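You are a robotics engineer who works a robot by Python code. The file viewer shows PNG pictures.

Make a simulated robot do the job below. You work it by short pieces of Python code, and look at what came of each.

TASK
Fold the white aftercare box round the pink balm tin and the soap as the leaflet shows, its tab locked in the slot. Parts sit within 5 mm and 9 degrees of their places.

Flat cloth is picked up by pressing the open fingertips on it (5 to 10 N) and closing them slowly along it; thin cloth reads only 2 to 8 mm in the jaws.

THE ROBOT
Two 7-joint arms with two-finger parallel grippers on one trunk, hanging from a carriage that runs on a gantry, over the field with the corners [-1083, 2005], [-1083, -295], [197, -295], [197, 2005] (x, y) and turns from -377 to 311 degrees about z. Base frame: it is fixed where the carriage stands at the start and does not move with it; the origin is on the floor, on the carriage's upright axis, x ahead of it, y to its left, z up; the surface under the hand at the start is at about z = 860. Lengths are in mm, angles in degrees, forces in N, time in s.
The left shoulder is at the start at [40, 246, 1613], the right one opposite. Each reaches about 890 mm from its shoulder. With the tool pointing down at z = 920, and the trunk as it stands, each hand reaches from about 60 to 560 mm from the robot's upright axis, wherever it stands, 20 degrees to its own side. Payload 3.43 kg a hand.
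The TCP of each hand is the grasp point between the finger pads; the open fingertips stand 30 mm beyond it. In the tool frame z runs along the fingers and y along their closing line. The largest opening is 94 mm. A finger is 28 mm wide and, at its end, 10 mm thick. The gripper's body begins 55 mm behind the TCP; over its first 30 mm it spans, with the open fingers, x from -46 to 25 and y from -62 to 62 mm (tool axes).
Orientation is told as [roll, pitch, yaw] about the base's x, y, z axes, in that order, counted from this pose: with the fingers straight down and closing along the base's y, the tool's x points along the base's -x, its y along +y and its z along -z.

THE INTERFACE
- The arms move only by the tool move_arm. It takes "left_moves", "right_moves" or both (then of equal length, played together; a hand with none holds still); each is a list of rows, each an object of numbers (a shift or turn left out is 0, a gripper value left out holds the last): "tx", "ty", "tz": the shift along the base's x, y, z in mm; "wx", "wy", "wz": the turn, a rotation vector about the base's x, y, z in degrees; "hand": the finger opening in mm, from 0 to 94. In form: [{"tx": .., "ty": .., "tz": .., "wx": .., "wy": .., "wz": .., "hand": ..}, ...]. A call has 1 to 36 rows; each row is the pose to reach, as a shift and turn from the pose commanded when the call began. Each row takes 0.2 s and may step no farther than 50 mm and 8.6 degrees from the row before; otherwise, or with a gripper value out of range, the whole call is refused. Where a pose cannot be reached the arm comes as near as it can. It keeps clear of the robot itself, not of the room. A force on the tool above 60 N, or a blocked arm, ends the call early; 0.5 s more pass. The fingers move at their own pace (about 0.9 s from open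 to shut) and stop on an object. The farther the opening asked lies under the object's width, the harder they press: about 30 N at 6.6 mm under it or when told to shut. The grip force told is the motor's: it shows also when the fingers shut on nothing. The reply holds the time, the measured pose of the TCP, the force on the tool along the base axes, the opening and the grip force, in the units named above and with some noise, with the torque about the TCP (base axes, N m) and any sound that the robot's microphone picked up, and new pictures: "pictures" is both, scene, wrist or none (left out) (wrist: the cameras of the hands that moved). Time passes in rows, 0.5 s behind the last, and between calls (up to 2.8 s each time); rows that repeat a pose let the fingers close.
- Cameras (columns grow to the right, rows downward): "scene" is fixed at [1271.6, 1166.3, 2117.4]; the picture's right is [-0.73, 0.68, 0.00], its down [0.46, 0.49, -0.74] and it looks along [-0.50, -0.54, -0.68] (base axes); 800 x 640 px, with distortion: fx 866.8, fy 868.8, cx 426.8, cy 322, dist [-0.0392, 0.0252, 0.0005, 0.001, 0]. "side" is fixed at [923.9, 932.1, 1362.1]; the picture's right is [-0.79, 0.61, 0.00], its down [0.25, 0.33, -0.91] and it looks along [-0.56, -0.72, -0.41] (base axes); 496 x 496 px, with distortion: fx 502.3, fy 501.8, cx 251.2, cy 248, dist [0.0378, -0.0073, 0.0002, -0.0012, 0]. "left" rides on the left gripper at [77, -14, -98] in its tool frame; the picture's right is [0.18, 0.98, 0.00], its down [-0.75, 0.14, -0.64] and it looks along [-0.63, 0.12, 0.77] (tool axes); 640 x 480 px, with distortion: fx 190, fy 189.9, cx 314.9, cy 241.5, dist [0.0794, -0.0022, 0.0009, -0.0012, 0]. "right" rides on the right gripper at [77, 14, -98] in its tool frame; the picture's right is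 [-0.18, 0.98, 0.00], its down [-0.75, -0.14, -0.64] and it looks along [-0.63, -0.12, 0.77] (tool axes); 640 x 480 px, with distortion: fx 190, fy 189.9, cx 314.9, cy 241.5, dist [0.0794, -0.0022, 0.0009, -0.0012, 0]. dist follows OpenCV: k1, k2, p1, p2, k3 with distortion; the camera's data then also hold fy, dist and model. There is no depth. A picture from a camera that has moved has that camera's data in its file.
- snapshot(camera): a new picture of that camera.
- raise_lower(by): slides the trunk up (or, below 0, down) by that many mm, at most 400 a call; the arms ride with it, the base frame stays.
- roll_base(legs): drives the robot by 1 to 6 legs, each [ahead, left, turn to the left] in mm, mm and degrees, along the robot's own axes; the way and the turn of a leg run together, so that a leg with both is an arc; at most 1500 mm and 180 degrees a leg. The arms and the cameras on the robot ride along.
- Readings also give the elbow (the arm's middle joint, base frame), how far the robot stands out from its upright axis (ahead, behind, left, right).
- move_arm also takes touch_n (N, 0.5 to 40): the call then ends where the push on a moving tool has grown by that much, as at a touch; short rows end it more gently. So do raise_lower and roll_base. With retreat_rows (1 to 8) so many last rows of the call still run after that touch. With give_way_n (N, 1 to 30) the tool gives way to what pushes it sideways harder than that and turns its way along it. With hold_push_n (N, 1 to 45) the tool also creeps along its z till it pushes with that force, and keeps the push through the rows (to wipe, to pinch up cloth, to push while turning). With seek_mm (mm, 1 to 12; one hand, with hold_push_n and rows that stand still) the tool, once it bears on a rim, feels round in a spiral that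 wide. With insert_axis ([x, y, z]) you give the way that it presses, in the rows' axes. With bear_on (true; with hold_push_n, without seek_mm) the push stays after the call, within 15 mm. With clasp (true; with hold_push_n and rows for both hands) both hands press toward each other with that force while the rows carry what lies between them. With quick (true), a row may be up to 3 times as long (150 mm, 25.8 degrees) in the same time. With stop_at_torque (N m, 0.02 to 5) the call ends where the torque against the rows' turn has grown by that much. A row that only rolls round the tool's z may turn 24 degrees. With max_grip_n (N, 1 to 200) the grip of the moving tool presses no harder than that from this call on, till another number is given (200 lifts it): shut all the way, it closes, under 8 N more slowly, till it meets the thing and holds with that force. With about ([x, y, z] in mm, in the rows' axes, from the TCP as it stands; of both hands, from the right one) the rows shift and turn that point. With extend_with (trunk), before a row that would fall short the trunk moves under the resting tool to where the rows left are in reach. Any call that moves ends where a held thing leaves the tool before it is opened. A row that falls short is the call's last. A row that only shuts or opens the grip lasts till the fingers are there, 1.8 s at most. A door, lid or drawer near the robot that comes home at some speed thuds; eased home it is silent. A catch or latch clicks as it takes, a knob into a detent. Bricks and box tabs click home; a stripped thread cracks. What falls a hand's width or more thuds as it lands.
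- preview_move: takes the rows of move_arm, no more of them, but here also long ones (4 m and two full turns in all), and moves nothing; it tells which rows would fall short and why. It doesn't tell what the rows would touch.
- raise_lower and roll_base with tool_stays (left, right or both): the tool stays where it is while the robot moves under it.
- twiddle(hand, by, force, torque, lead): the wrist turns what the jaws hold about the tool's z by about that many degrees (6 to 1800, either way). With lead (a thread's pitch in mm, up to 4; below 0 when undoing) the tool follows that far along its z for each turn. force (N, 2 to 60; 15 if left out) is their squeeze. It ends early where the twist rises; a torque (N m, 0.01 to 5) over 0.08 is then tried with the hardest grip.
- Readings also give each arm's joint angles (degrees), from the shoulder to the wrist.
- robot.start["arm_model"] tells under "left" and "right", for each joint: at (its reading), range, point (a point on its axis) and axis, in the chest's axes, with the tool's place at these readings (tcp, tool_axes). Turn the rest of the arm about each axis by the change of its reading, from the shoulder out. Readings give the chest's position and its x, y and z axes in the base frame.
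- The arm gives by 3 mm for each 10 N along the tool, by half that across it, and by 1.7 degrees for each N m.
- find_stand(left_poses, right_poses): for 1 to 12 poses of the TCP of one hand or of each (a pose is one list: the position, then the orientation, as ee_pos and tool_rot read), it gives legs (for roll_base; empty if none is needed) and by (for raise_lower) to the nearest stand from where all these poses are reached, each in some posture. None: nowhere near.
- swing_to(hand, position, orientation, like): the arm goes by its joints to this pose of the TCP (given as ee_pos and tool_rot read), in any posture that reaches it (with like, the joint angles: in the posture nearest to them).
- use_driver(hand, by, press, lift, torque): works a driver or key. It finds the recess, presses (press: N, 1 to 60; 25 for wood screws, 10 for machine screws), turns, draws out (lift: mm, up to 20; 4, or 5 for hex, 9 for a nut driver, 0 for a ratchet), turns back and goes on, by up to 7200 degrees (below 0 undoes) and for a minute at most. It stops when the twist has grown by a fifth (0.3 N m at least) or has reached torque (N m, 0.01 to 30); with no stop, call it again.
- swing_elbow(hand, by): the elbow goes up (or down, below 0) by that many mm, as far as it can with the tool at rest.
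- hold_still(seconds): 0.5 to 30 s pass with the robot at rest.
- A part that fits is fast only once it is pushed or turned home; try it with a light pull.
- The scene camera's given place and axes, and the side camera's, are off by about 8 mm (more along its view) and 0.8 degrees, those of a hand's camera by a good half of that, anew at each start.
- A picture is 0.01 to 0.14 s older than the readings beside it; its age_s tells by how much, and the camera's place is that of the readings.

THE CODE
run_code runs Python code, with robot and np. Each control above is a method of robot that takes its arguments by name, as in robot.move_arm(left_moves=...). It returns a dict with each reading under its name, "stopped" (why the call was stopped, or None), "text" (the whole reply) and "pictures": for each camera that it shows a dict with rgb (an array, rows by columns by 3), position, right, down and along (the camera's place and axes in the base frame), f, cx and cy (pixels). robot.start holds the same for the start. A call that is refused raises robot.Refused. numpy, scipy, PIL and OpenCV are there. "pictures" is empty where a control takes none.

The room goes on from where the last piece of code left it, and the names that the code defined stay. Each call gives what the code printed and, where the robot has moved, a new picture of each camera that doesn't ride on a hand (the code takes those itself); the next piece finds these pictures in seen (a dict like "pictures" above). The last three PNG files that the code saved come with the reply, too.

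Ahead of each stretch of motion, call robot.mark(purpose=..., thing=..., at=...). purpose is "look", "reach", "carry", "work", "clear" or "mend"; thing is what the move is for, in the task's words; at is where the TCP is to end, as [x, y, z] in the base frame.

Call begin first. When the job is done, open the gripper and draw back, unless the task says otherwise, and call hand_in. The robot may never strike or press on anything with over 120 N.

Request:
begin()

```text
The code runs in /workdir/runs/start0.
clock: 0.0
left_ee_pos: [268.9, 377.7, 1144.7]
left_tool_rot: [0.0, 0.0, 0.0]
left_ft_force: [-1.1, 0.6, -0.1]
left_ft_torque: [-0.01, 0.0, 0.02]
left_opening: 94.2
left_finger_force: 0.1
left_joint angles: [-21.6, -3.9, 20.3, 123.9, 18.1, -102.9, -38.0]
left_elbow: [-58.8, 233.5, 1287.9]
right_ee_pos: [463.1, 12.1, 1147.5]
right_tool_rot: [0.0, 0.0, 0.0]
right_ft_force: [-0.8, -0.1, -0.1]
right_ft_torque: [-0.02, -0.03, 0.01]
right_opening: 94.0
right_finger_force: 0.1
right_joint angles: [16.0, -8.8, -32.4, 82.4, 7.6, -100.7, 25.9]
right_elbow: [159.3, -177.8, 1301.6]
trunk travel left (down, up): [-766.0, 15.0]
robot x, y, heading: [1.1, 2.0, 0.3]
stands out: [515.0, 129.0, 439.0, 312.0]
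chest position: [-0.0, -0.5, 1613.0]
chest axes: [[1.0, 0.0, 0.0], [0.0, 1.0, 0.0], [0.0, 0.0, 1.0]]
at 0 s; pictures: scene, side
```

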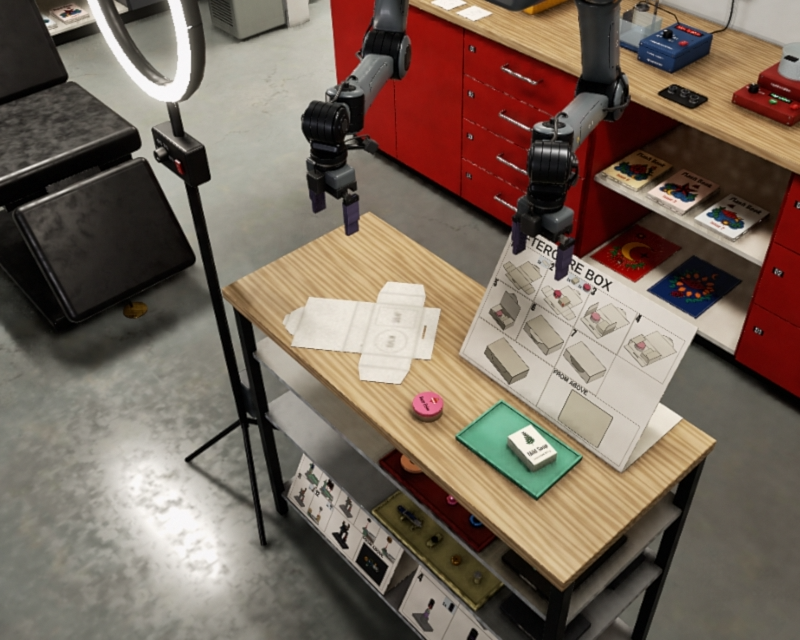

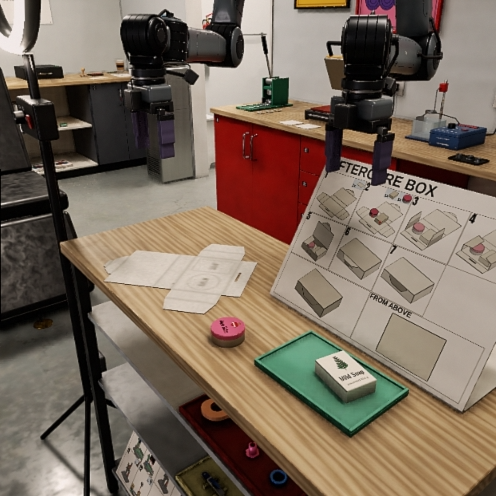

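```python
import cv2, json
from PIL import Image
print(robot.start.keys())
for k,v in robot.start.items():
    if k not in('pictures',): print(k, v)
pics={}
for c in ['scene','side','left','right']:
    r=robot.snapshot(camera=c)
    p=r['pictures'][c]; pics[c]=p
    print(c,{k:v for k,v in p.items() if k!='rgb'})
    Image.fromarray(p['rgb']).save(f's0_{c}.png')
def crop(rgb,x0,y0,x1,y1,s,name):
    im=Image.fromarray(rgb).crop((x0,y0,x1,y1)).resize((int((x1-x0)*s),int((y1-y0)*s)),Image.LANCZOS); im.save(name)
crop(pics['scene']['rgb'],450,225,710,480,4,'leaf.png')
```

```text
dict_keys(['stopped', 'text', 'clock', 'left_ee_pos', 'left_tool_rot', 'left_ft_force', 'left_ft_torque', 'left_opening', 'left_finger_force', 'left_joint angles', 'left_elbow', 'right_ee_pos', 'right_tool_rot', 'right_ft_force', 'right_ft_torque', 'right_opening', 'right_finger_force', 'right_joint angles', 'right_elbow', 'trunk travel left (down, up)', 'robot x, y, heading', 'stands out', 'chest position', 'chest axes', 'pictures', 'arm_model'])
stopped None
text clock: 0.0
left_ee_pos: [268.9, 377.7, 1144.7]
left_tool_rot: [0.0, 0.0, 0.0]
left_ft_force: [-1.1, 0.6, -0.1]
left_ft_torque: [-0.01, 0.0, 0.02]
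left_opening: 94.2
left_finger_force: 0.1
left_joint angles: [-21.6, -3.9, 20.3, 123.9, 18.1, -102.9, -38.0]
left_elbow: [-58.8, 233.5, 1287.9]
right_ee_pos: [463.1, 12.1, 1147.5]
right_tool_rot: [0.0, 0.0, 0.0]
right_ft_force: [-0.8, -0.1, -0.1]
right_ft_torque: [-0.02, -0.03, 0.01]
right_opening: 94.0
right_finger_force: 0.1
right_joint angles: [16.0, -8.8, -32.4, 82.4, 7.6, -100.7, 25.9]
right_elbow: [159.3, -177.8, 1301.6]
trunk travel left (down, up): [-766.0, 15.0]
robot x, y, heading: [1.1, 2.0, 0.3]
stands out: [515.0, 129.0, 439.0, 312.0]
chest position: [-0.0, -0.5, 1613.0]
chest axes: [[1.0, 0.0, 0.0], [0.0, 1.0, 0.0], [0.0, 0.0, 1.0]]
clock 0.0
left_ee_pos [268.9, 377.7, 1144.7]
left_tool_rot [0.0, 0.0, 0.0]
left_ft_force [-1.1, 0.6, -0.1]
left_ft_torque [-0.01, 0.0, 0.02]
left_opening 94.2
left_finger_force 0.1
left_joint angles [-21.6, -3.9, 20.3, 123.9, 18.1, -102.9, -38.0]
left_elbow [-58.8, 233.5, 1287.9]
right_ee_pos [463.1, 12.1, 1147.5]
right_tool_rot [0.0, 0.0, 0.0]
right_ft_force [-0.8, -0.1, -0.1]
right_ft_torque [-0.02, -0.03, 0.01]
right_opening 94.0
right_finger_force 0.1
right_joint angles [16.0, -8.8, -32.4, 82.4, 7.6, -100.7, 25.9]
right_elbow [159.3, -177.8, 1301.6]
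trunk travel left (down, up) [-766.0, 15.0]
robot x, y, heading [1.1, 2.0, 0.3]
stands out [515.0, 129.0, 439.0, 312.0]
chest position [-0.0, -0.5, 1613.0]
chest axes [[1.0, 0.0, 0.0], [0.0, 1.0, 0.0], [0.0, 0.0, 1.0]]
arm_model {'left': {'at': [-21.65, -3.87, 20.33, 123.88, 18.13, -102.87, -38.02], 'range': [[-66.0, 170.0], [-23.0, 147.0], [-147.0, 147.0], [2.0, 144.0], [-84.0, 84.0], [-115.0, 115.0], [-172.0, 172.0]], 'point': [[40.0, 173.2, 0.0], [40.0, 246.2, 0.0], [2.6, 239.3, -94.2], [-57.7, 234.1, -325.7], [208.6, 330.5, -296.3], [268.7, 377.5, -278.8], [268.7, 377.5, -333.8]], 'axis': [[0.0, -1.0, 0.0], [0.9295, 0.0, -0.3689], [0.368, 0.0675, 0.9274], [0.3463, -0.9356, -0.0693], [-0.1754, -0.1371, 0.9749], [0.6159, -0.7878, 0.0], [0.0, 0.0, 1.0]], 'slides': [False, False, False, False, False, False, False], 'tcp': [268.7, 377.5, -468.8], 'tool_axes': [[-1.0, 0.0001, 0.0], [0.0001, 1.0, 0.0], [0.0, 0.0, -1.0]]}, 'right': {'at': [16.04, -8.75, -32.35, 82.42, 7.55, -100.67, 25.94], 'range': [[-66.0, 170.0], [-23.0, 147.0], [-147.0, 147.0], [2.0, 144.0], [-84.0, 84.0], [-115.0, 115.0], [-172.0, 172.0]], 'point': [[40.0, -173.2, 0.0], [40.0, -246.2, 0.0], [67.8, -230.7, -96.5], [157.2, -178.1, -312.0], [394.1, -21.5, -290.8], [463.2, 12.1, -276.3], [463.2, 12.1, -331.3]], 'axis': [[0.0, -1.0, 0.0], [-0.9611, 0.0, -0.2764], [0.2731, 0.1522, -0.9499], [0.5498, -0.8349, 0.0244], [0.1666, 0.0811, -0.9827], [0.4375, -0.8992, 0.0], [0.0001, 0.0, -1.0]], 'slides': [False, False, False, False, False, False, False], 'tcp': [463.2, 12.1, -466.3], 'tool_axes': [[-1.0, 0.0, -0.0001], [0.0, 1.0, 0.0], [0.0001, 0.0, -1.0]]}}
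scene {'position': array([1271.6, 1166.3, 2117.4]), 'right': array([-0.7308,  0.6826,  0.    ]), 'down': array([ 0.4615,  0.4941, -0.7368]), 'along': array([-0.503 , -0.5384, -0.6761]), 'f': 866.8, 'cx': 426.8, 'cy': 322.0, 'fy': 868.8, 'dist': array([-0.0392,  0.0252,  0.0005,  0.001 ,  0.    ]), 'model': 'radial', 'age_s': 0.07}
side {'position': array([ 923.9,  932.1, 1362.1]), 'right': array([-0.7898,  0.6134,  0.    ]), 'down': array([ 0.2538,  0.3267, -0.9104]), 'along': array([-0.5585, -0.719 , -0.4137]), 'f': 502.3, 'cx': 251.2, 'cy': 248.0, 'fy': 501.8, 'dist': array([ 0.0378, -0.0073,  0.0002, -0.0012,  0.    ]), 'model': 'radial', 'age_s': 0.097}
left {'position': array([ 192.7,  363.9, 1242.2]), 'right': array([-0.1849,  0.9827,  0.0013]), 'down': array([0.7537, 0.1409, 0.6419]), 'along': array([ 0.6306,  0.1196, -0.7668]), 'f': 190.0, 'cx': 314.9, 'cy': 241.5, 'fy': 189.9, 'dist': array([ 0.0794, -0.0022,  0.0009, -0.0012,  0.    ]), 'model': 'radial', 'age_s': 0.049}
right {'position': array([ 385.3,   26.2, 1245.4]), 'right': array([ 1.837e-01,  9.830e-01, -1.000e-04]), 'down': array([ 0.7549, -0.1411,  0.6405]), 'along': array([ 0.6296, -0.1178, -0.768 ]), 'f': 190.0, 'cx': 314.9, 'cy': 241.5, 'fy': 189.9, 'dist': array([ 0.0794, -0.0022,  0.0009, -0.0012,  0.    ]), 'model': 'radial', 'age_s': 0.024}
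at 0 s; pictures: s0_left.png, s0_right.png, leaf.png
```

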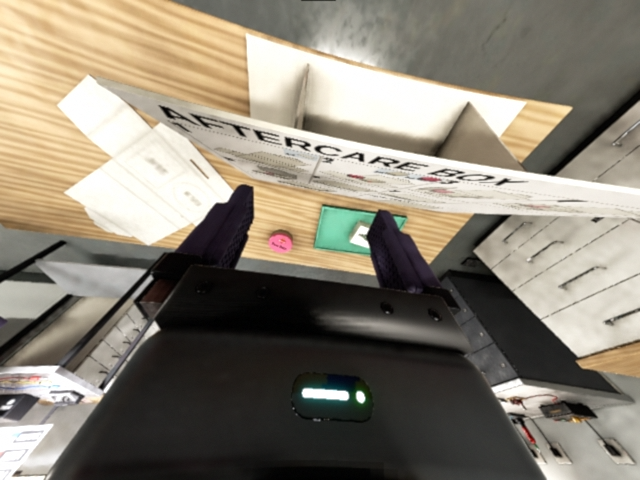

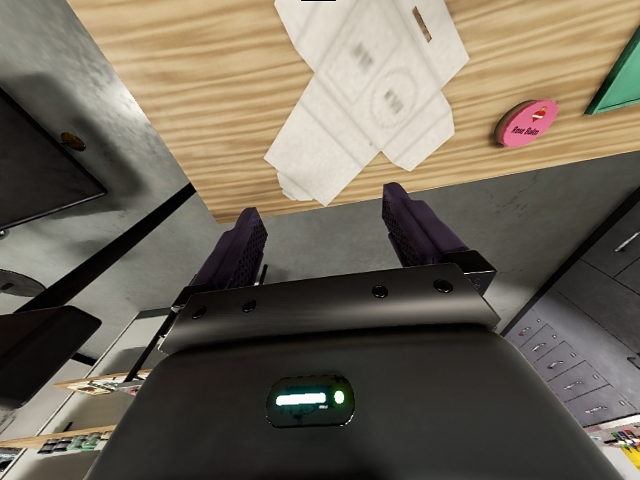

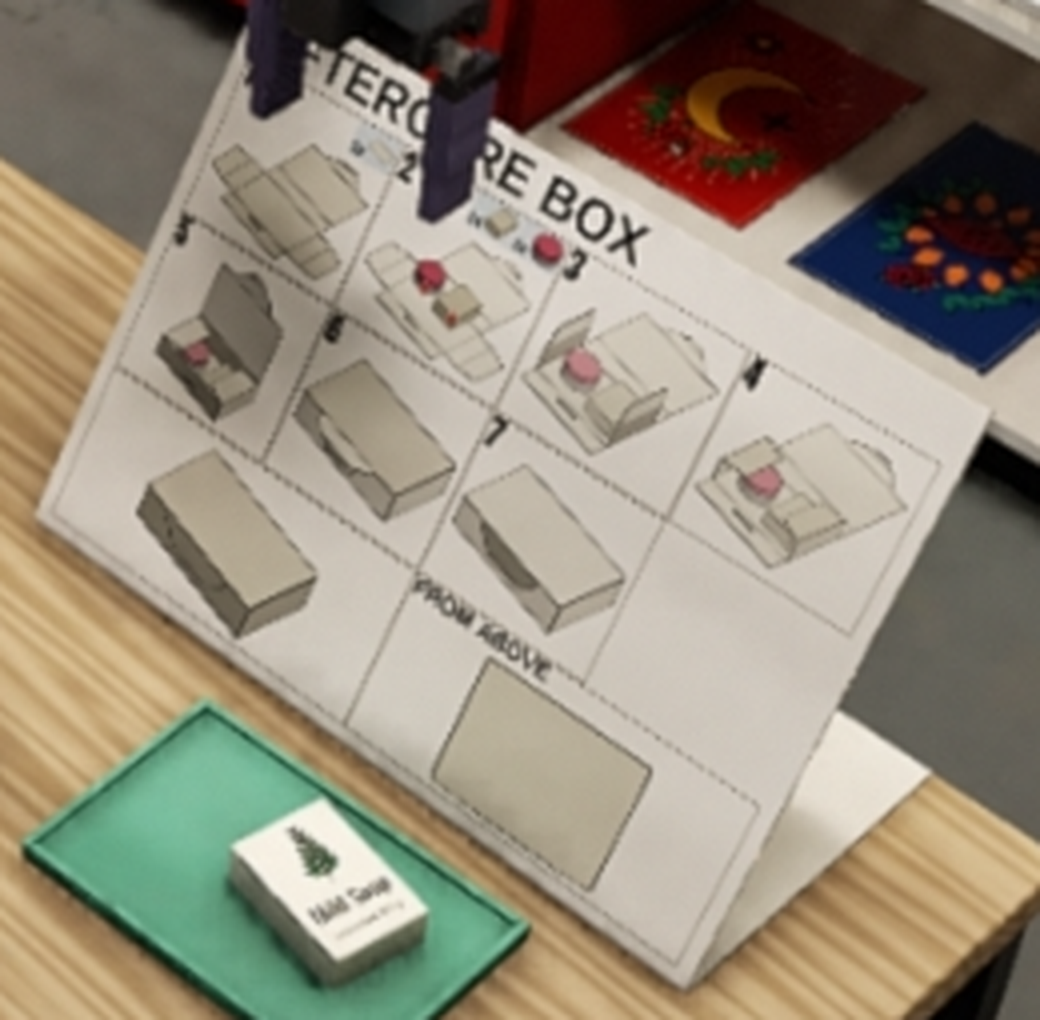

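```python
def proj(p,P):
    P=np.asarray(P,float); sh=P.shape[:-1]; Q=P.reshape(-1,3)-p['position']
    x=Q@p['right']/(Q@p['along']); y=Q@p['down']/(Q@p['along'])
    k1,k2,p1,p2,k3=p['dist']; r2=x*x+y*y; rad=1+k1*r2+k2*r2**2+k3*r2**3
    xd=x*rad+2*p1*x*y+p2*(r2+2*x*x); yd=y*rad+p1*(r2+2*y*y)+2*p2*x*y
    u=p['f']*xd+p['cx']; v=p['fy']*yd+p['cy']
    bad=(Q@p['along']<=1)|(r2>12)
    u[bad]=-1e4; v[bad]=-1e4
    return np.stack([u,v],-1).reshape(*sh,2)
def ray(p,u,v):
    xd=(u-p['cx'])/p['f']; yd=(v-p['cy'])/p['fy']; k1,k2,p1,p2,k3=p['dist']
    x,y=xd,yd
    for i in range(60):
        r2=x*x+y*y; rad=1+k1*r2+k2*r2**2+k3*r2**3
        x=0.5*x+0.5*(xd-(2*p1*x*y+p2*(r2+2*x*x)))/rad; y=0.5*y+0.5*(yd-(p1*(r2+2*y*y)+2*p2*x*y))/rad
    d=p['along']+x*p['right']+y*p['down']; return d/np.linalg.norm(d)
def onz(p,u,v,z):
    d=ray(p,u,v); return p['position']+d*(z-p['position'][2])/d[2]
def tri(obs):
    A=np.zeros((3,3));b=np.zeros(3)
    for p,u,v in obs:
        d=ray(p,u,v);M=np.eye(3)-np.outer(d,d);A+=M;b+=M@p['position']
    X=np.linalg.solve(A,b)
    return X,[ (proj(p,X)-[u,v]).round(1) for p,u,v in obs]
def ortho(p,x0,x1,y0,y1,z,s,name=None,grid=20,gain=None):
    # picture: right=+y, down=+x
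    xs=np.arange(x0,x1,1/s); ys=np.arange(y0,y1,1/s)
    X,Y=np.meshgrid(xs,ys,indexing='ij')
    uv=proj(p,np.stack([X,Y,np.full_like(X,z)],-1)).astype(np.float32)
    im=cv2.remap(p['rgb'],uv[...,0],uv[...,1],cv2.INTER_CUBIC)
    if gain: im=np.clip((im.astype(float)-gain[0])*255/(gain[1]-gain[0]),0,255).astype(np.uint8)
    im=np.ascontiguousarray(im)
    if grid:
        for x in range(int(np.ceil(x0/grid))*grid,int(x1),grid):
            r=int((x-x0)*s); cv2.line(im,(0,r),(8,r),(0,0,255),1); cv2.putText(im,str(x),(10,r+4),0,0.38,(0,0,255),1)
        for y in range(int(np.ceil(y0/grid))*grid,int(y1),grid):
            c=int((y-y0)*s); cv2.line(im,(c,0),(c,8),(0,0,255),1); cv2.putText(im,str(y),(c-10,20),0,0.38,(0,0,255),1)
    if name: Image.fromarray(im).save(name)
    return im
ortho(pics['scene'],150,700,-250,800,860,1.2,'o_scene.png',50)
ortho(pics['right'],250,620,-200,300,860,2.4,'o_right.png',20)
crop(pics['side']['rgb'],260,150,496,420,4.5,'leaf2.png')
```

```text
at 0 s; pictures: o_scene.png, o_right.png, leaf2.png
```

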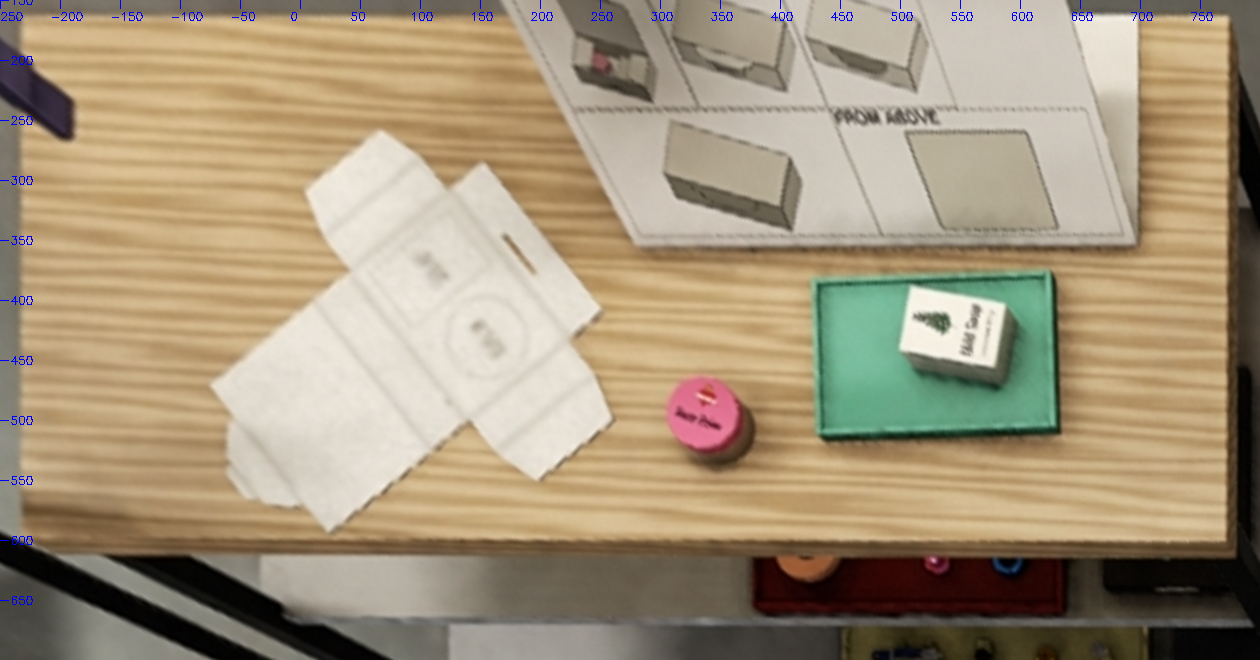

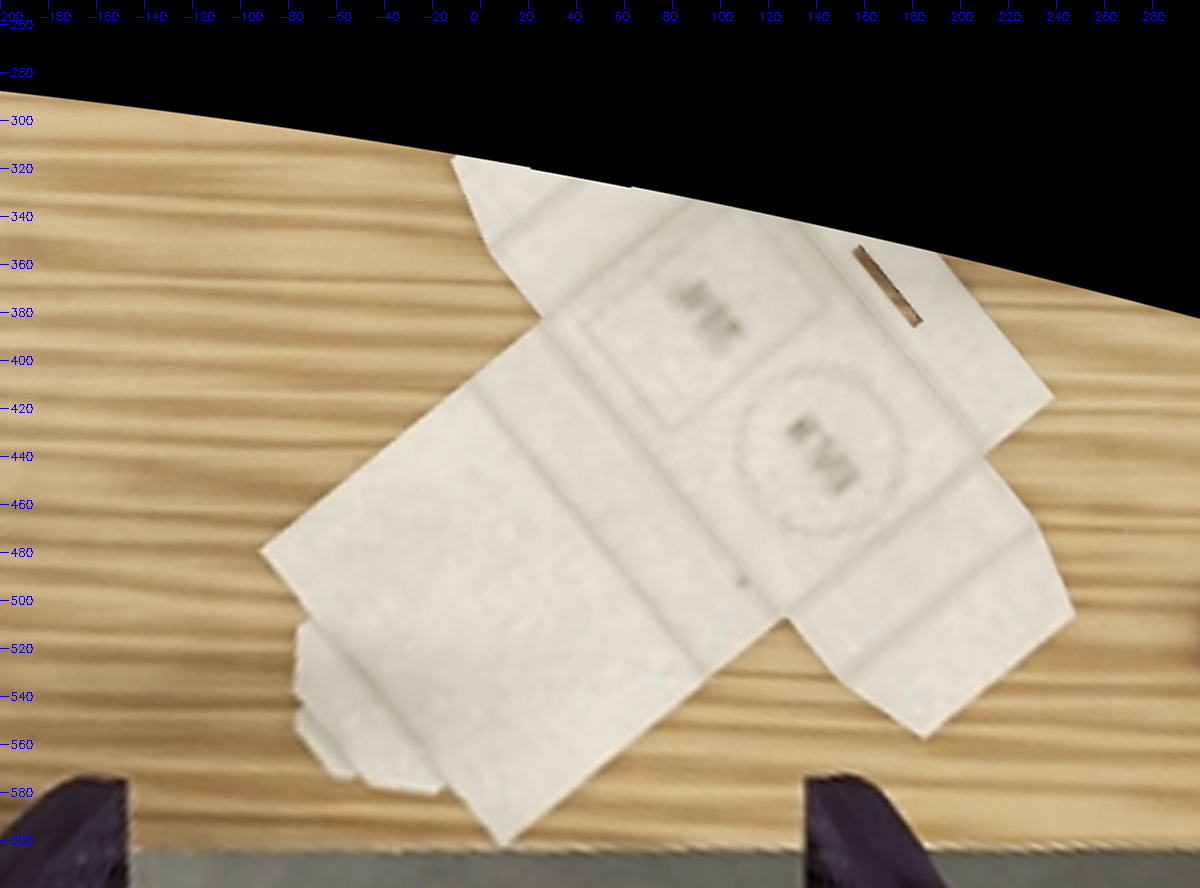

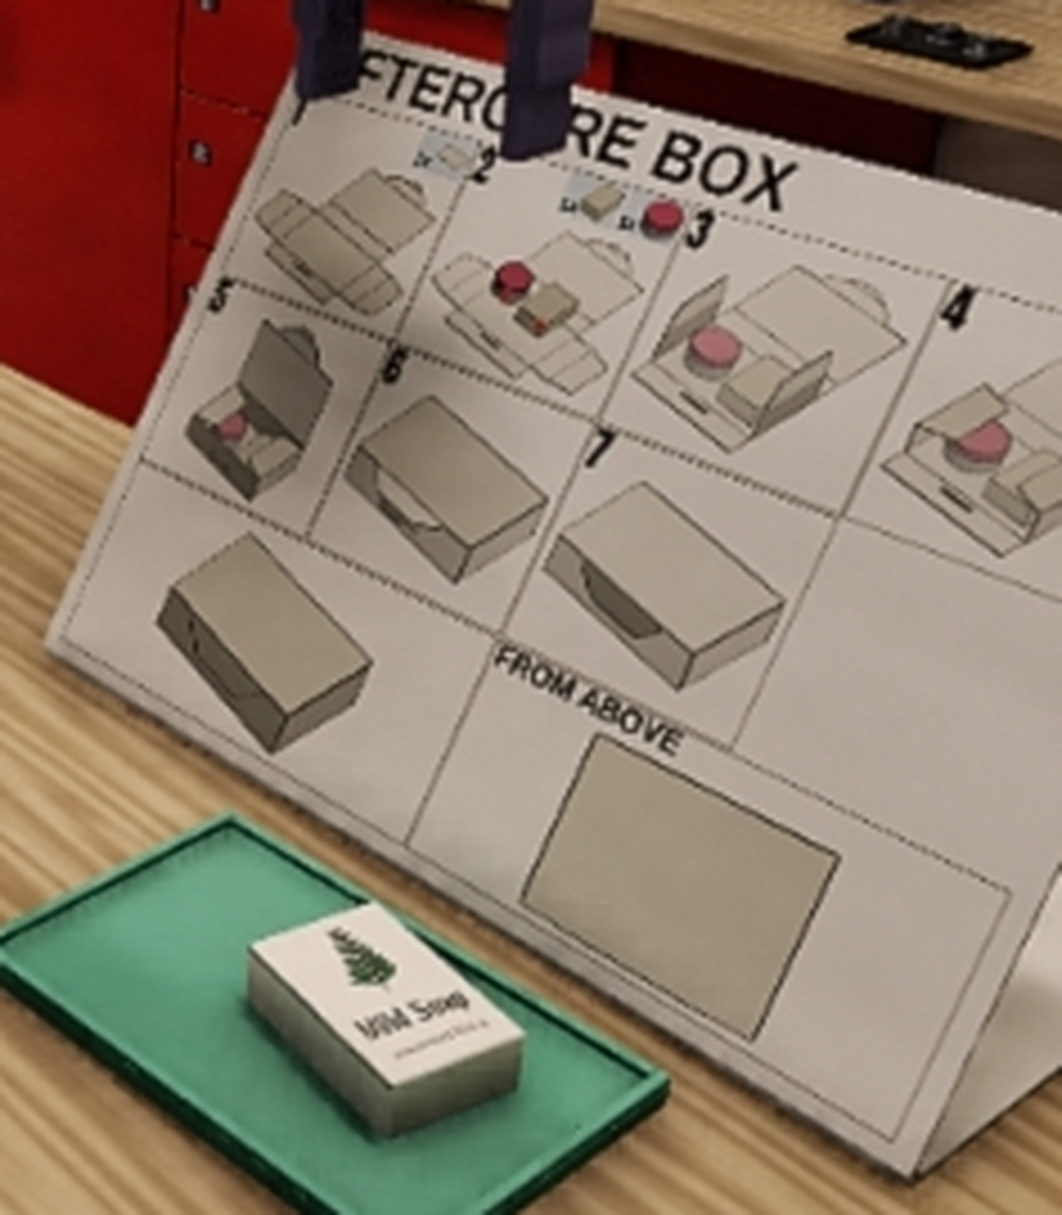

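```python
def snap(c,n=1):
    acc=None
    for i in range(n):
        p=robot.snapshot(camera=c)['pictures'][c]
        acc=p['rgb'].astype(float) if acc is None else acc+p['rgb']
    p=dict(p); p['rgb']=np.clip(acc/n+.5,0,255).astype(np.uint8); return p
for c in ['scene','side','left','right']: pics[c]=snap(c,8)
P0=dict(pics)
# leaflet rectify
def rect(p,quad,W,H,name):
    M=cv2.getPerspectiveTransform(np.float32(quad),np.float32([[0,0],[W,0],[W,H],[0,H]]))
    im=cv2.warpPerspective(p['rgb'],M,(W,H),flags=cv2.INTER_LANCZOS4); Image.fromarray(im).save(name)
rect(pics['scene'],[[514,226],[697.5,327],[621,472],[459,354.5]],1400,990,'l1.png')
crop(pics['side']['rgb'],95,235,265,320,8,'b_side.png')
crop(pics['right']['rgb'],250,0,480,215,5,'b_right.png')
```

```text
at 0 s; pictures: l1.png, b_side.png, b_right.png
```

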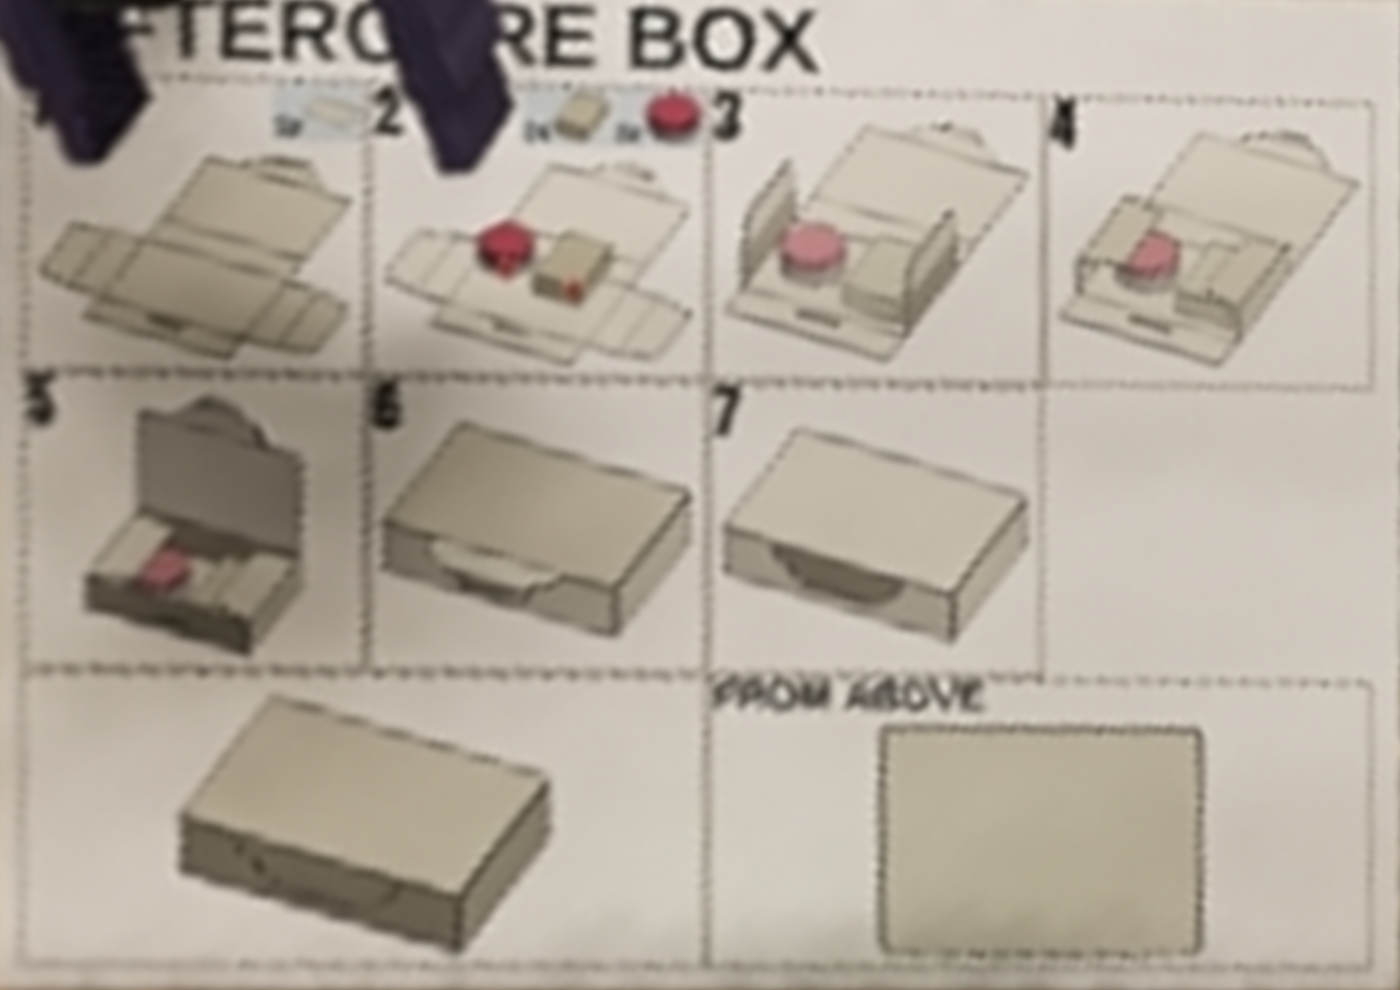

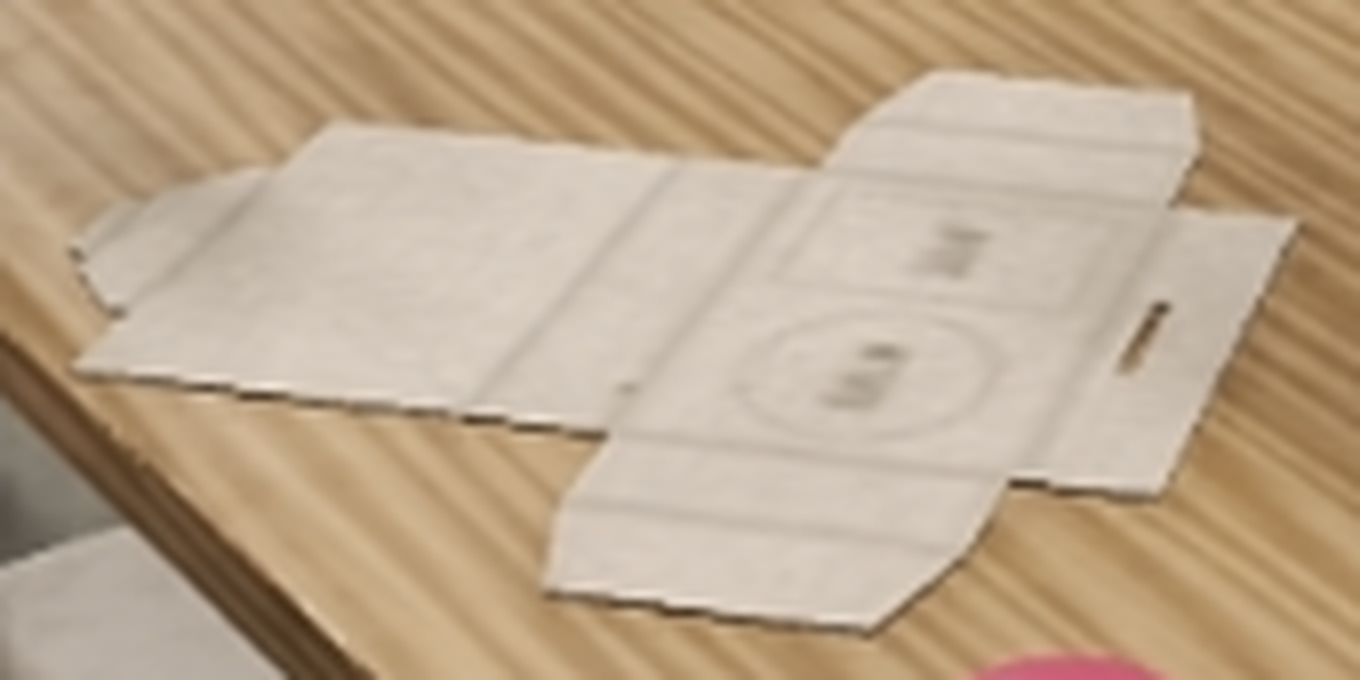

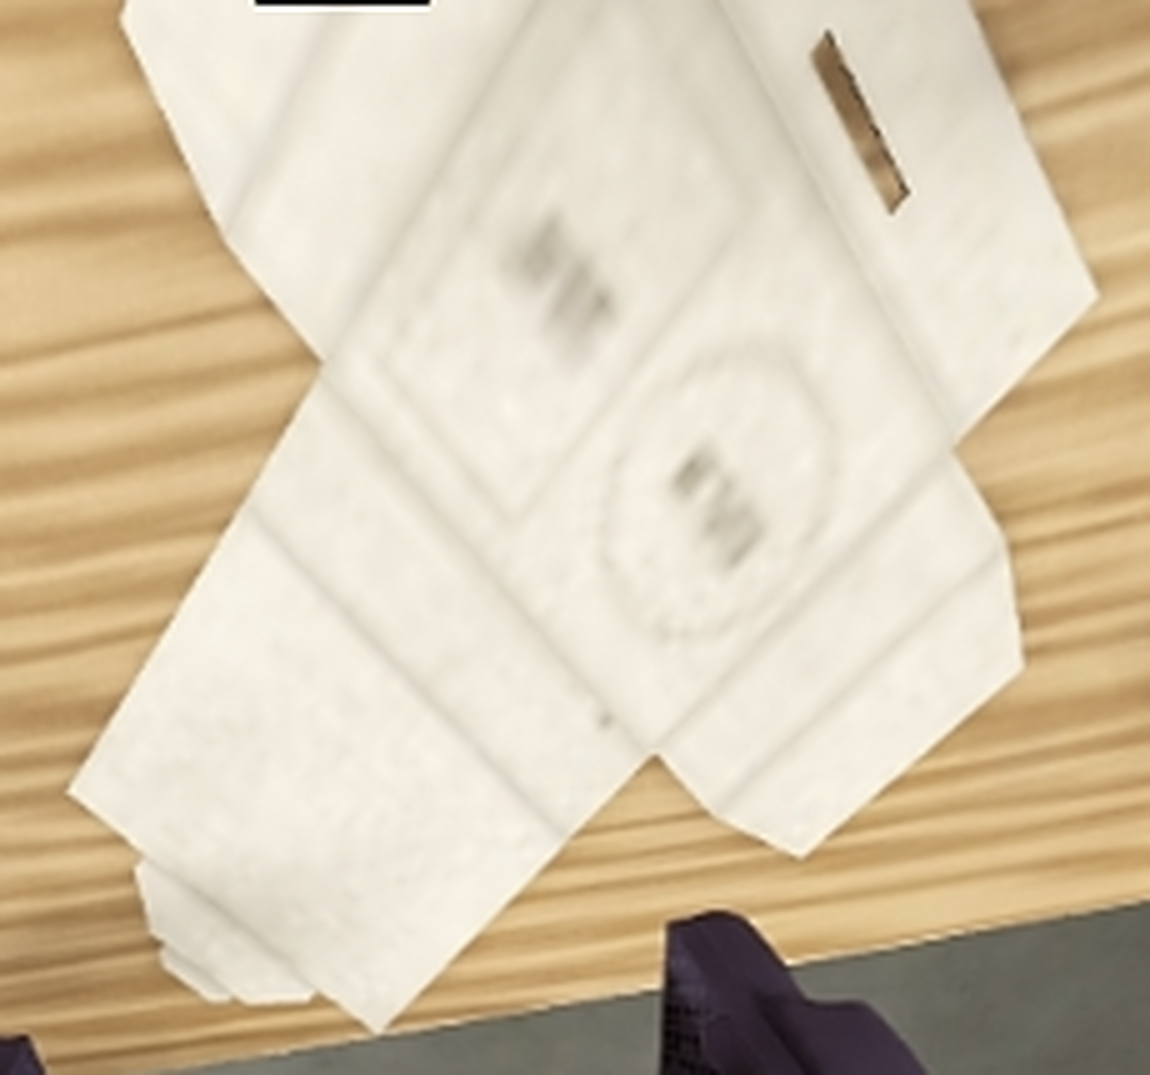

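```python
def cropg(rgb,x0,y0,x1,y1,s,name,step=10,pts=None,lines=None,gain=None):
    a=rgb
    if gain: a=np.clip((a.astype(float)-gain[0])*255/(gain[1]-gain[0]),0,255).astype(np.uint8)
    im=np.array(Image.fromarray(a).crop((x0,y0,x1,y1)).resize((int((x1-x0)*s),int((y1-y0)*s)),Image.BICUBIC))
    T=lambda u,v:(int(round((u-x0+.5)*s)),int(round((v-y0+.5)*s)))
    for u in range(int(np.ceil(x0/step))*step,x1,step):
        c=T(u,0)[0]; cv2.line(im,(c,0),(c,8),(0,0,255),1); cv2.putText(im,str(u),(c-10,20),0,0.38,(0,0,255),1)
    for v in range(int(np.ceil(y0/step))*step,y1,step):
        r=T(0,v)[1]; cv2.line(im,(0,r),(8,r),(0,0,255),1); cv2.putText(im,str(v),(10,r+4),0,0.38,(0,0,255),1)
    if pts is not None:
        for q in pts: cv2.circle(im,T(*q),2,(255,0,0),-1)
    if lines is not None:
        for L in lines:
            for a_,b_ in zip(L[:-1],L[1:]):
                if min(a_[0],b_[0])>-5000: cv2.line(im,T(*a_),T(*b_),(255,0,0),1,cv2.LINE_AA)
    if name: Image.fromarray(im).save(name)
    return im
cropg(pics['scene']['rgb'],275,272,450,392,8,'b_scene.png')
cropg(pics['left']['rgb'],50,65,250,255,6,'b_left.png')
cropg(pics['right']['rgb'],255,145,345,215,12,'b_tab.png',gain=(100,255))
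```

```text
at 0 s; pictures: b_scene.png, b_left.png, b_tab.png
```

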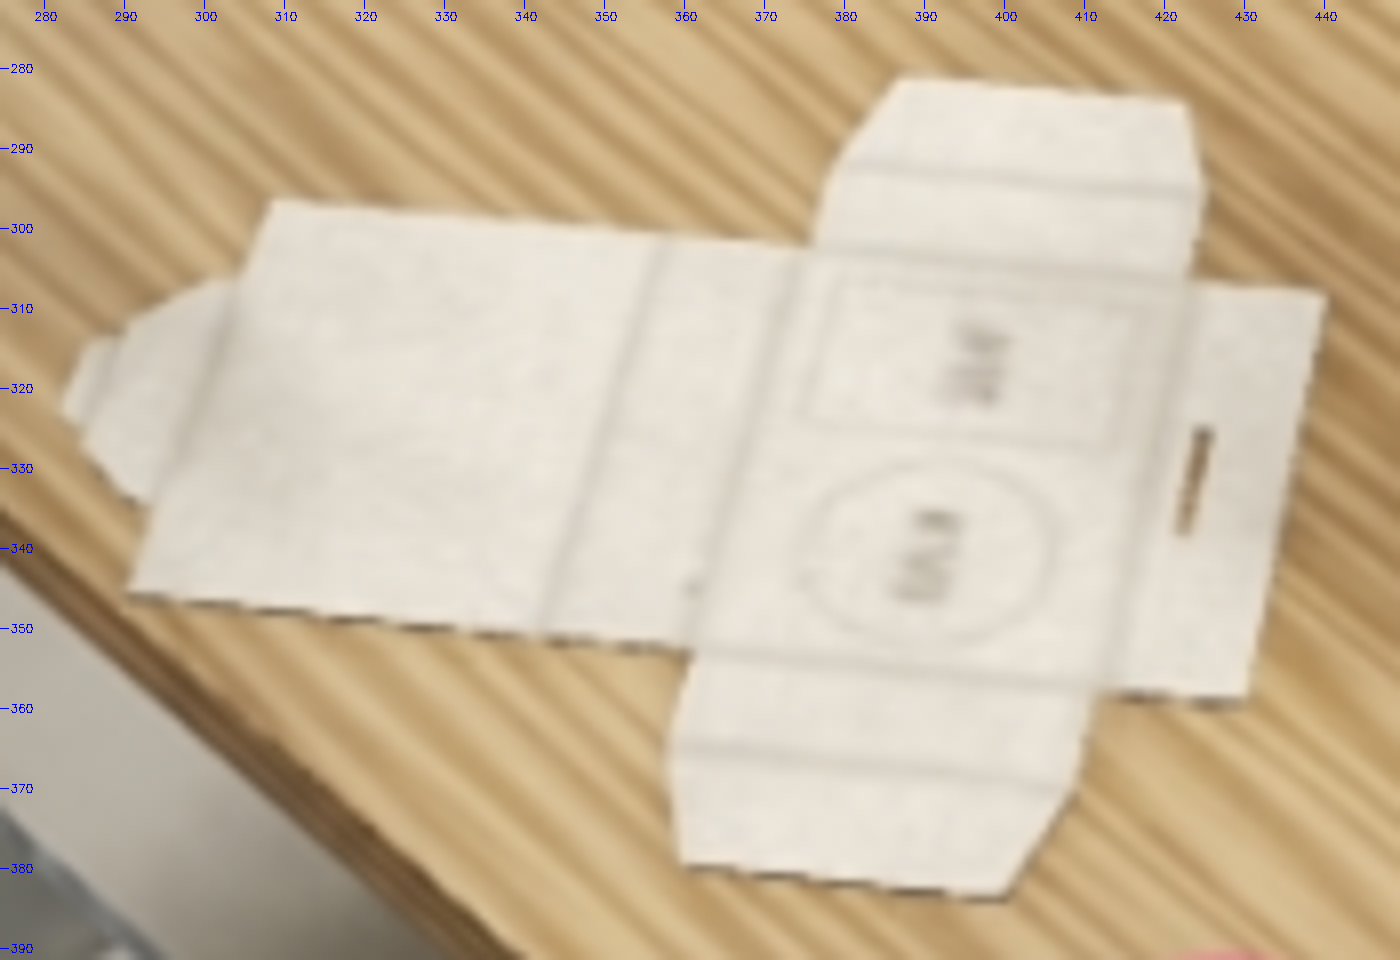

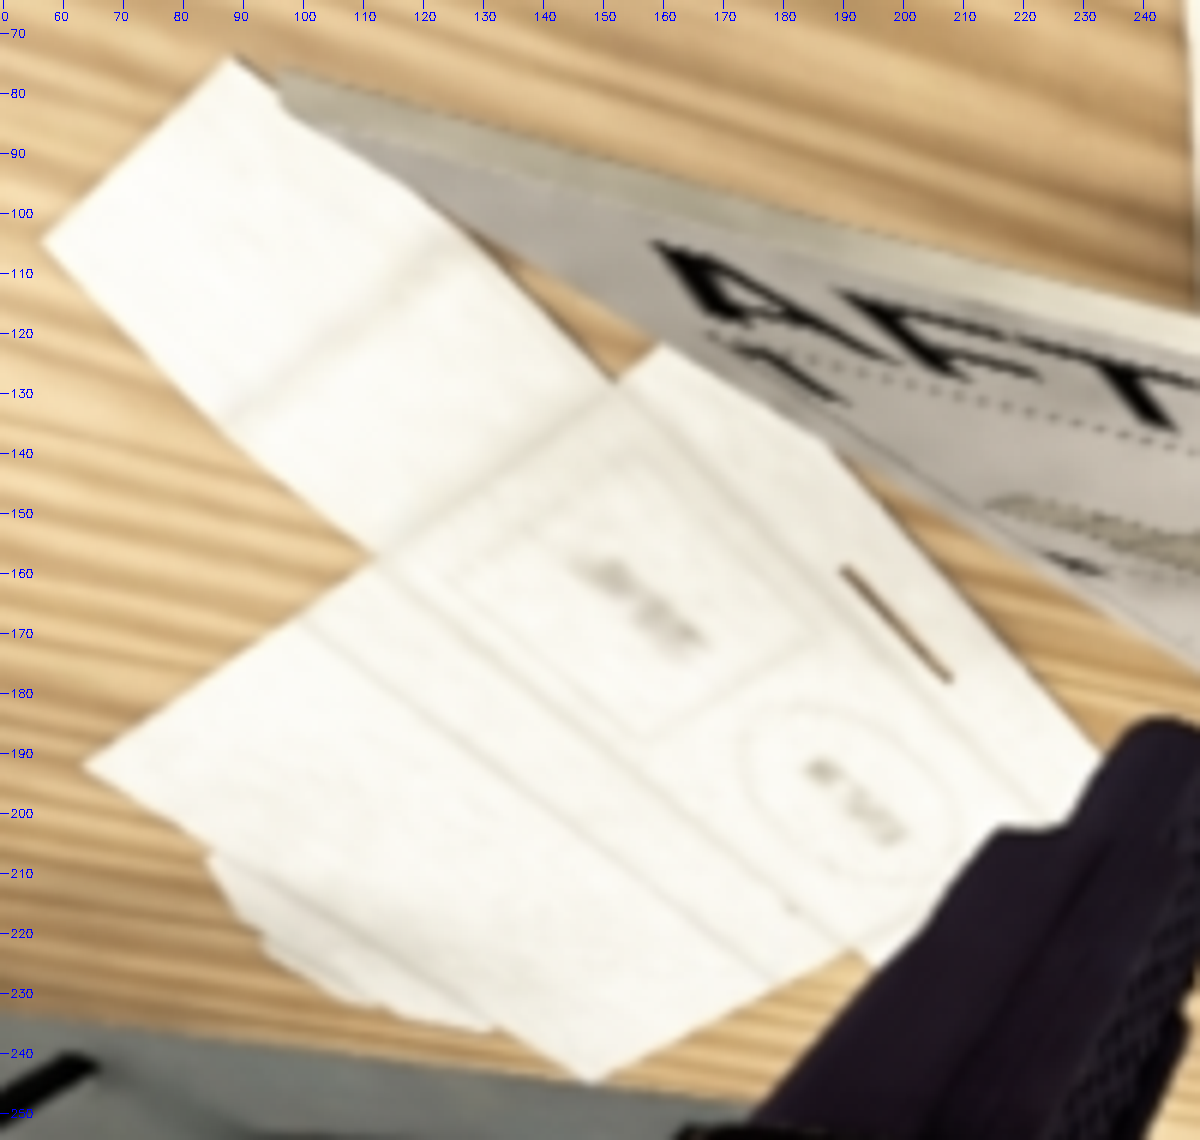

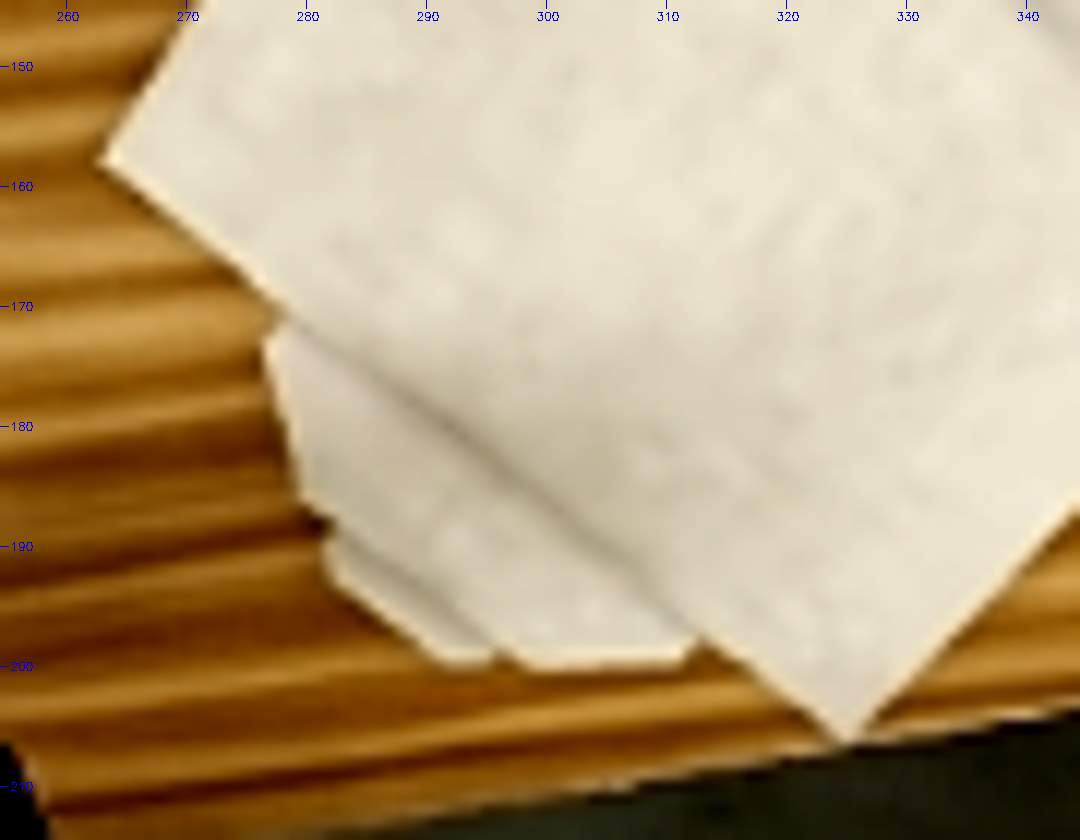

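```python
from scipy.optimize import least_squares
from scipy.spatial.transform import Rotation as Rot
off={'scene':(275,272,8),'side':(95,235,8),'right':(250,0,5),'left':(50,65,6)}
raw={
'LidS':dict(scene=(272,199),side=(332,121),right=(68,793),left=(82,765)),
'LidT':dict(scene=(128,592),side=(73,371),right=(381,1034),left=(592,1084)),
'BBS':dict(scene=(812,246),side=(824,169),right=(324,362),left=(376,557)),
'BBT':dict(scene=(692,651),side=(608,433),right=(656,752),left=(852,948)),
'BFS':dict(scene=(1192,281),side=(1168,208),left=(615,384)),
'BFT':dict(scene=(1098,690),side=(1008,481),right=(955,446)),
'FS':dict(scene=(1327,293),side=(1300,219)),
'FT':dict(scene=(1246,698),side=(1163,494),right=(1099,295)),
'DSB':dict(scene=(900,76),side=(932,70),right=(121,15),left=(40,241)),
'DSF':dict(scene=(1186,102),side=(1191,93),left=(232,56)),
'DTB':dict(scene=(682,864),side=(543,590),right=(802,858)),
'DTF':dict(scene=(1005,897),side=(873,630),right=(1025,665)),
'SlS':dict(scene=(1204,427),side=(1163,302),right=(820,42),left=(843,567)),
'SlT':dict(scene=(1183,536),side=(1126,373),right=(900,202),left=(951,682)),
'dot':dict(scene=(692,587),side=(627,387),right=(604,719),left=(792,907)),
'TabS':dict(scene=(240,277),side=(284,166),right=(144,856),left=(214,848)),
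'TabT':dict(scene=(152,507),side=(124,315),right=(316,991),left=(500,1028)),
}
OBS=[]
for n,d in raw.items():
    for c,(X,Y) in d.items():
        x0,y0,s=off[c]; OBS.append((n,c,x0+X/s-.5,y0+Y/s-.5))
def adj(p,d):
    # d: camera-frame shift (3) and rotation (3, deg)
    q=dict(p); M=np.stack([p['right'],p['down'],p['along']],1); U,_,Vt=np.linalg.svd(M); M=U@Vt
    q['position']=p['position']+M@d[:3]; M2=M@Rot.from_rotvec(np.radians(d[3:6])).as_matrix()
    q['right'],q['down'],q['along']=M2.T; return q
names=list(raw); cams=['scene','side','left','right']
X0=np.array([tri([(P0[c],u,v) for m,c,u,v in OBS if m==n])[0] for n in names])
def res(x):
    D=x[:24].reshape(4,6); X=x[24:].reshape(-1,3); C={c:adj(P0[c],D[i]) for i,c in enumerate(cams)}
    r=[(proj(C[c],X[names.index(n)])-[u,v])/0.3 for n,c,u,v in OBS]
    sg=np.array([[5,5,8,.5,.5,.5]]*2+[[2.5,2.5,3,.3,.3,.3]]*2)
    zz=[(X[names.index(n),2]-861)/0.5 for n in ['BBS','BBT','BFS','BFT']]
    return np.concatenate([np.ravel(r),(D/sg).ravel(),zz])
s=least_squares(res,np.r_[np.zeros(24),X0.ravel()])
print(s.cost, s.x[:24].reshape(4,6).round(2))
XX=dict(zip(names,s.x[24:].reshape(-1,3)))
ctr=np.mean([XX[n] for n in ['BBS','BBT','BFS','BFT']],0)
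ea=XX['BBT']+XX['BFT']-XX['BBS']-XX['BFS']; ea[2]=0; ea/=np.linalg.norm(ea); eb=np.array([-ea[1],ea[0],0])
print(ctr,np.degrees(np.arctan2(ea[1],ea[0])))
for n in names: d=XX[n]-ctr; print(n,XX[n].round(1),np.round([d@ea,d@eb,d[2]],1))
CAL={c:s.x[:24].reshape(4,6)[i] for i,c in enumerate(cams)}
```

```text
23.31064082842826 [[-1.74  0.75  5.72  0.13 -0.43  0.08]
 [ 0.99  0.1  -6.59 -0.27 -0.12  0.03]
 [ 0.71  0.58 -1.91 -0.17 -0.05 -0.38]
 [-0.68 -0.59  1.84  0.04  0.01  0.4 ]]
[412.07157164 118.51369041 861.00235827] 38.80332513367587
LidS [478.7 -90.5 860.6] [ -79.  -204.6   -0.4]
LidT [601.7  10.6 861. ] [  80.1 -202.9    0. ]
BBS [382.7  27.4 861.1] [-79.9 -52.6   0.1]
BBT [507.4 127.  860.8] [ 79.6 -53.1  -0.2]
BFS [317.3 109.7 861.1] [-79.4  52.6   0.1]
BFT [440.9 209.8 861. ] [79.7 53.1 -0. ]
FS [292.9 138.8 861.1] [-80.2  90.5   0.1]
FT [416.3 238.6 861.6] [78.6 91.   0.6]
DSB [317.2 -10.4 861.5] [-154.8  -41.     0.5]
DSF [266.2  52.7 861.3] [-154.9   40.1    0.3]
DTB [558.1 184.4 861. ] [155.1 -40.2   0. ]
DTF [506.4 247.6 860.9] [ 1.544e+02  4.150e+01 -1.000e-01]
SlS [354.8 156.9 861.9] [-20.6  65.8   0.9]
SlT [386.  182.3 861.2] [19.7 66.1  0.2]
dot [492.2 108.8 860.5] [ 56.3 -57.8  -0.5]
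TabS [505.2 -69.2 861.4] [ -45.  -204.6    0.4]
TabT [576.8 -14.1 859. ] [  45.2 -206.5   -2. ]
at 0 s; pictures: none, as the robot has not moved
```

```python
def C(p,c): return adj(p,CAL[c])
def orthob(p,o,ea,a0,a1,b0,b1,z,s,name=None,grid=10,gain=None,lines=None):
    # picture: right=+a, up=+b
    eb=np.array([-ea[1],ea[0],0])
    A,B=np.meshgrid(np.arange(a0,a1,1/s),np.arange(b1,b0,-1/s))
    P=np.array([o[0],o[1],z])+A[...,None]*ea+B[...,None]*eb
    uv=proj(p,P).astype(np.float32)
    im=cv2.remap(p['rgb'],uv[...,0],uv[...,1],cv2.INTER_CUBIC)
    if gain: im=np.clip((im.astype(float)-gain[0])*255/(gain[1]-gain[0]),0,255).astype(np.uint8)
    im=np.ascontiguousarray(im)
    if grid:
        for a in range(int(np.ceil(a0/grid))*grid,int(a1),grid):
            c=int((a-a0)*s); cv2.line(im,(c,0),(c,8),(0,0,255),1); cv2.putText(im,str(a),(c-10,20),0,0.33,(0,0,255),1)
            for b in range(int(np.ceil(b0/grid))*grid,int(b1),grid): cv2.circle(im,(c,int((b1-b)*s)),1,(0,0,255),-1)
        for b in range(int(np.ceil(b0/grid))*grid,int(b1),grid):
            r=int((b1-b)*s); cv2.line(im,(0,r),(8,r),(0,0,255),1); cv2.putText(im,str(b),(10,r+4),0,0.33,(0,0,255),1)
    if lines is not None:
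        for L in lines:
            q=[(int(round((a-a0)*s)),int(round((b1-b)*s))) for a,b in L]
            for i in range(len(q)-1): cv2.line(im,q[i],q[i+1],(255,0,0),1,cv2.LINE_AA)
    if name: Image.fromarray(im).save(name)
    return im
orthob(C(P0['right'],'right'),ctr,ea,-170,170,-255,105,861,3.5,'ob_r.png',gain=(120,255))
orthob(C(P0['scene'],'scene'),ctr,ea,-170,170,-255,105,861,3.5,'ob_s.png',gain=(120,255))
orthob(C(P0['left'],'left'),ctr,ea,-170,170,-255,105,861,3.5,'ob_l.png',gain=(150,255))
```

```text
at 0 s; pictures: ob_r.png, ob_s.png, ob_l.png
```

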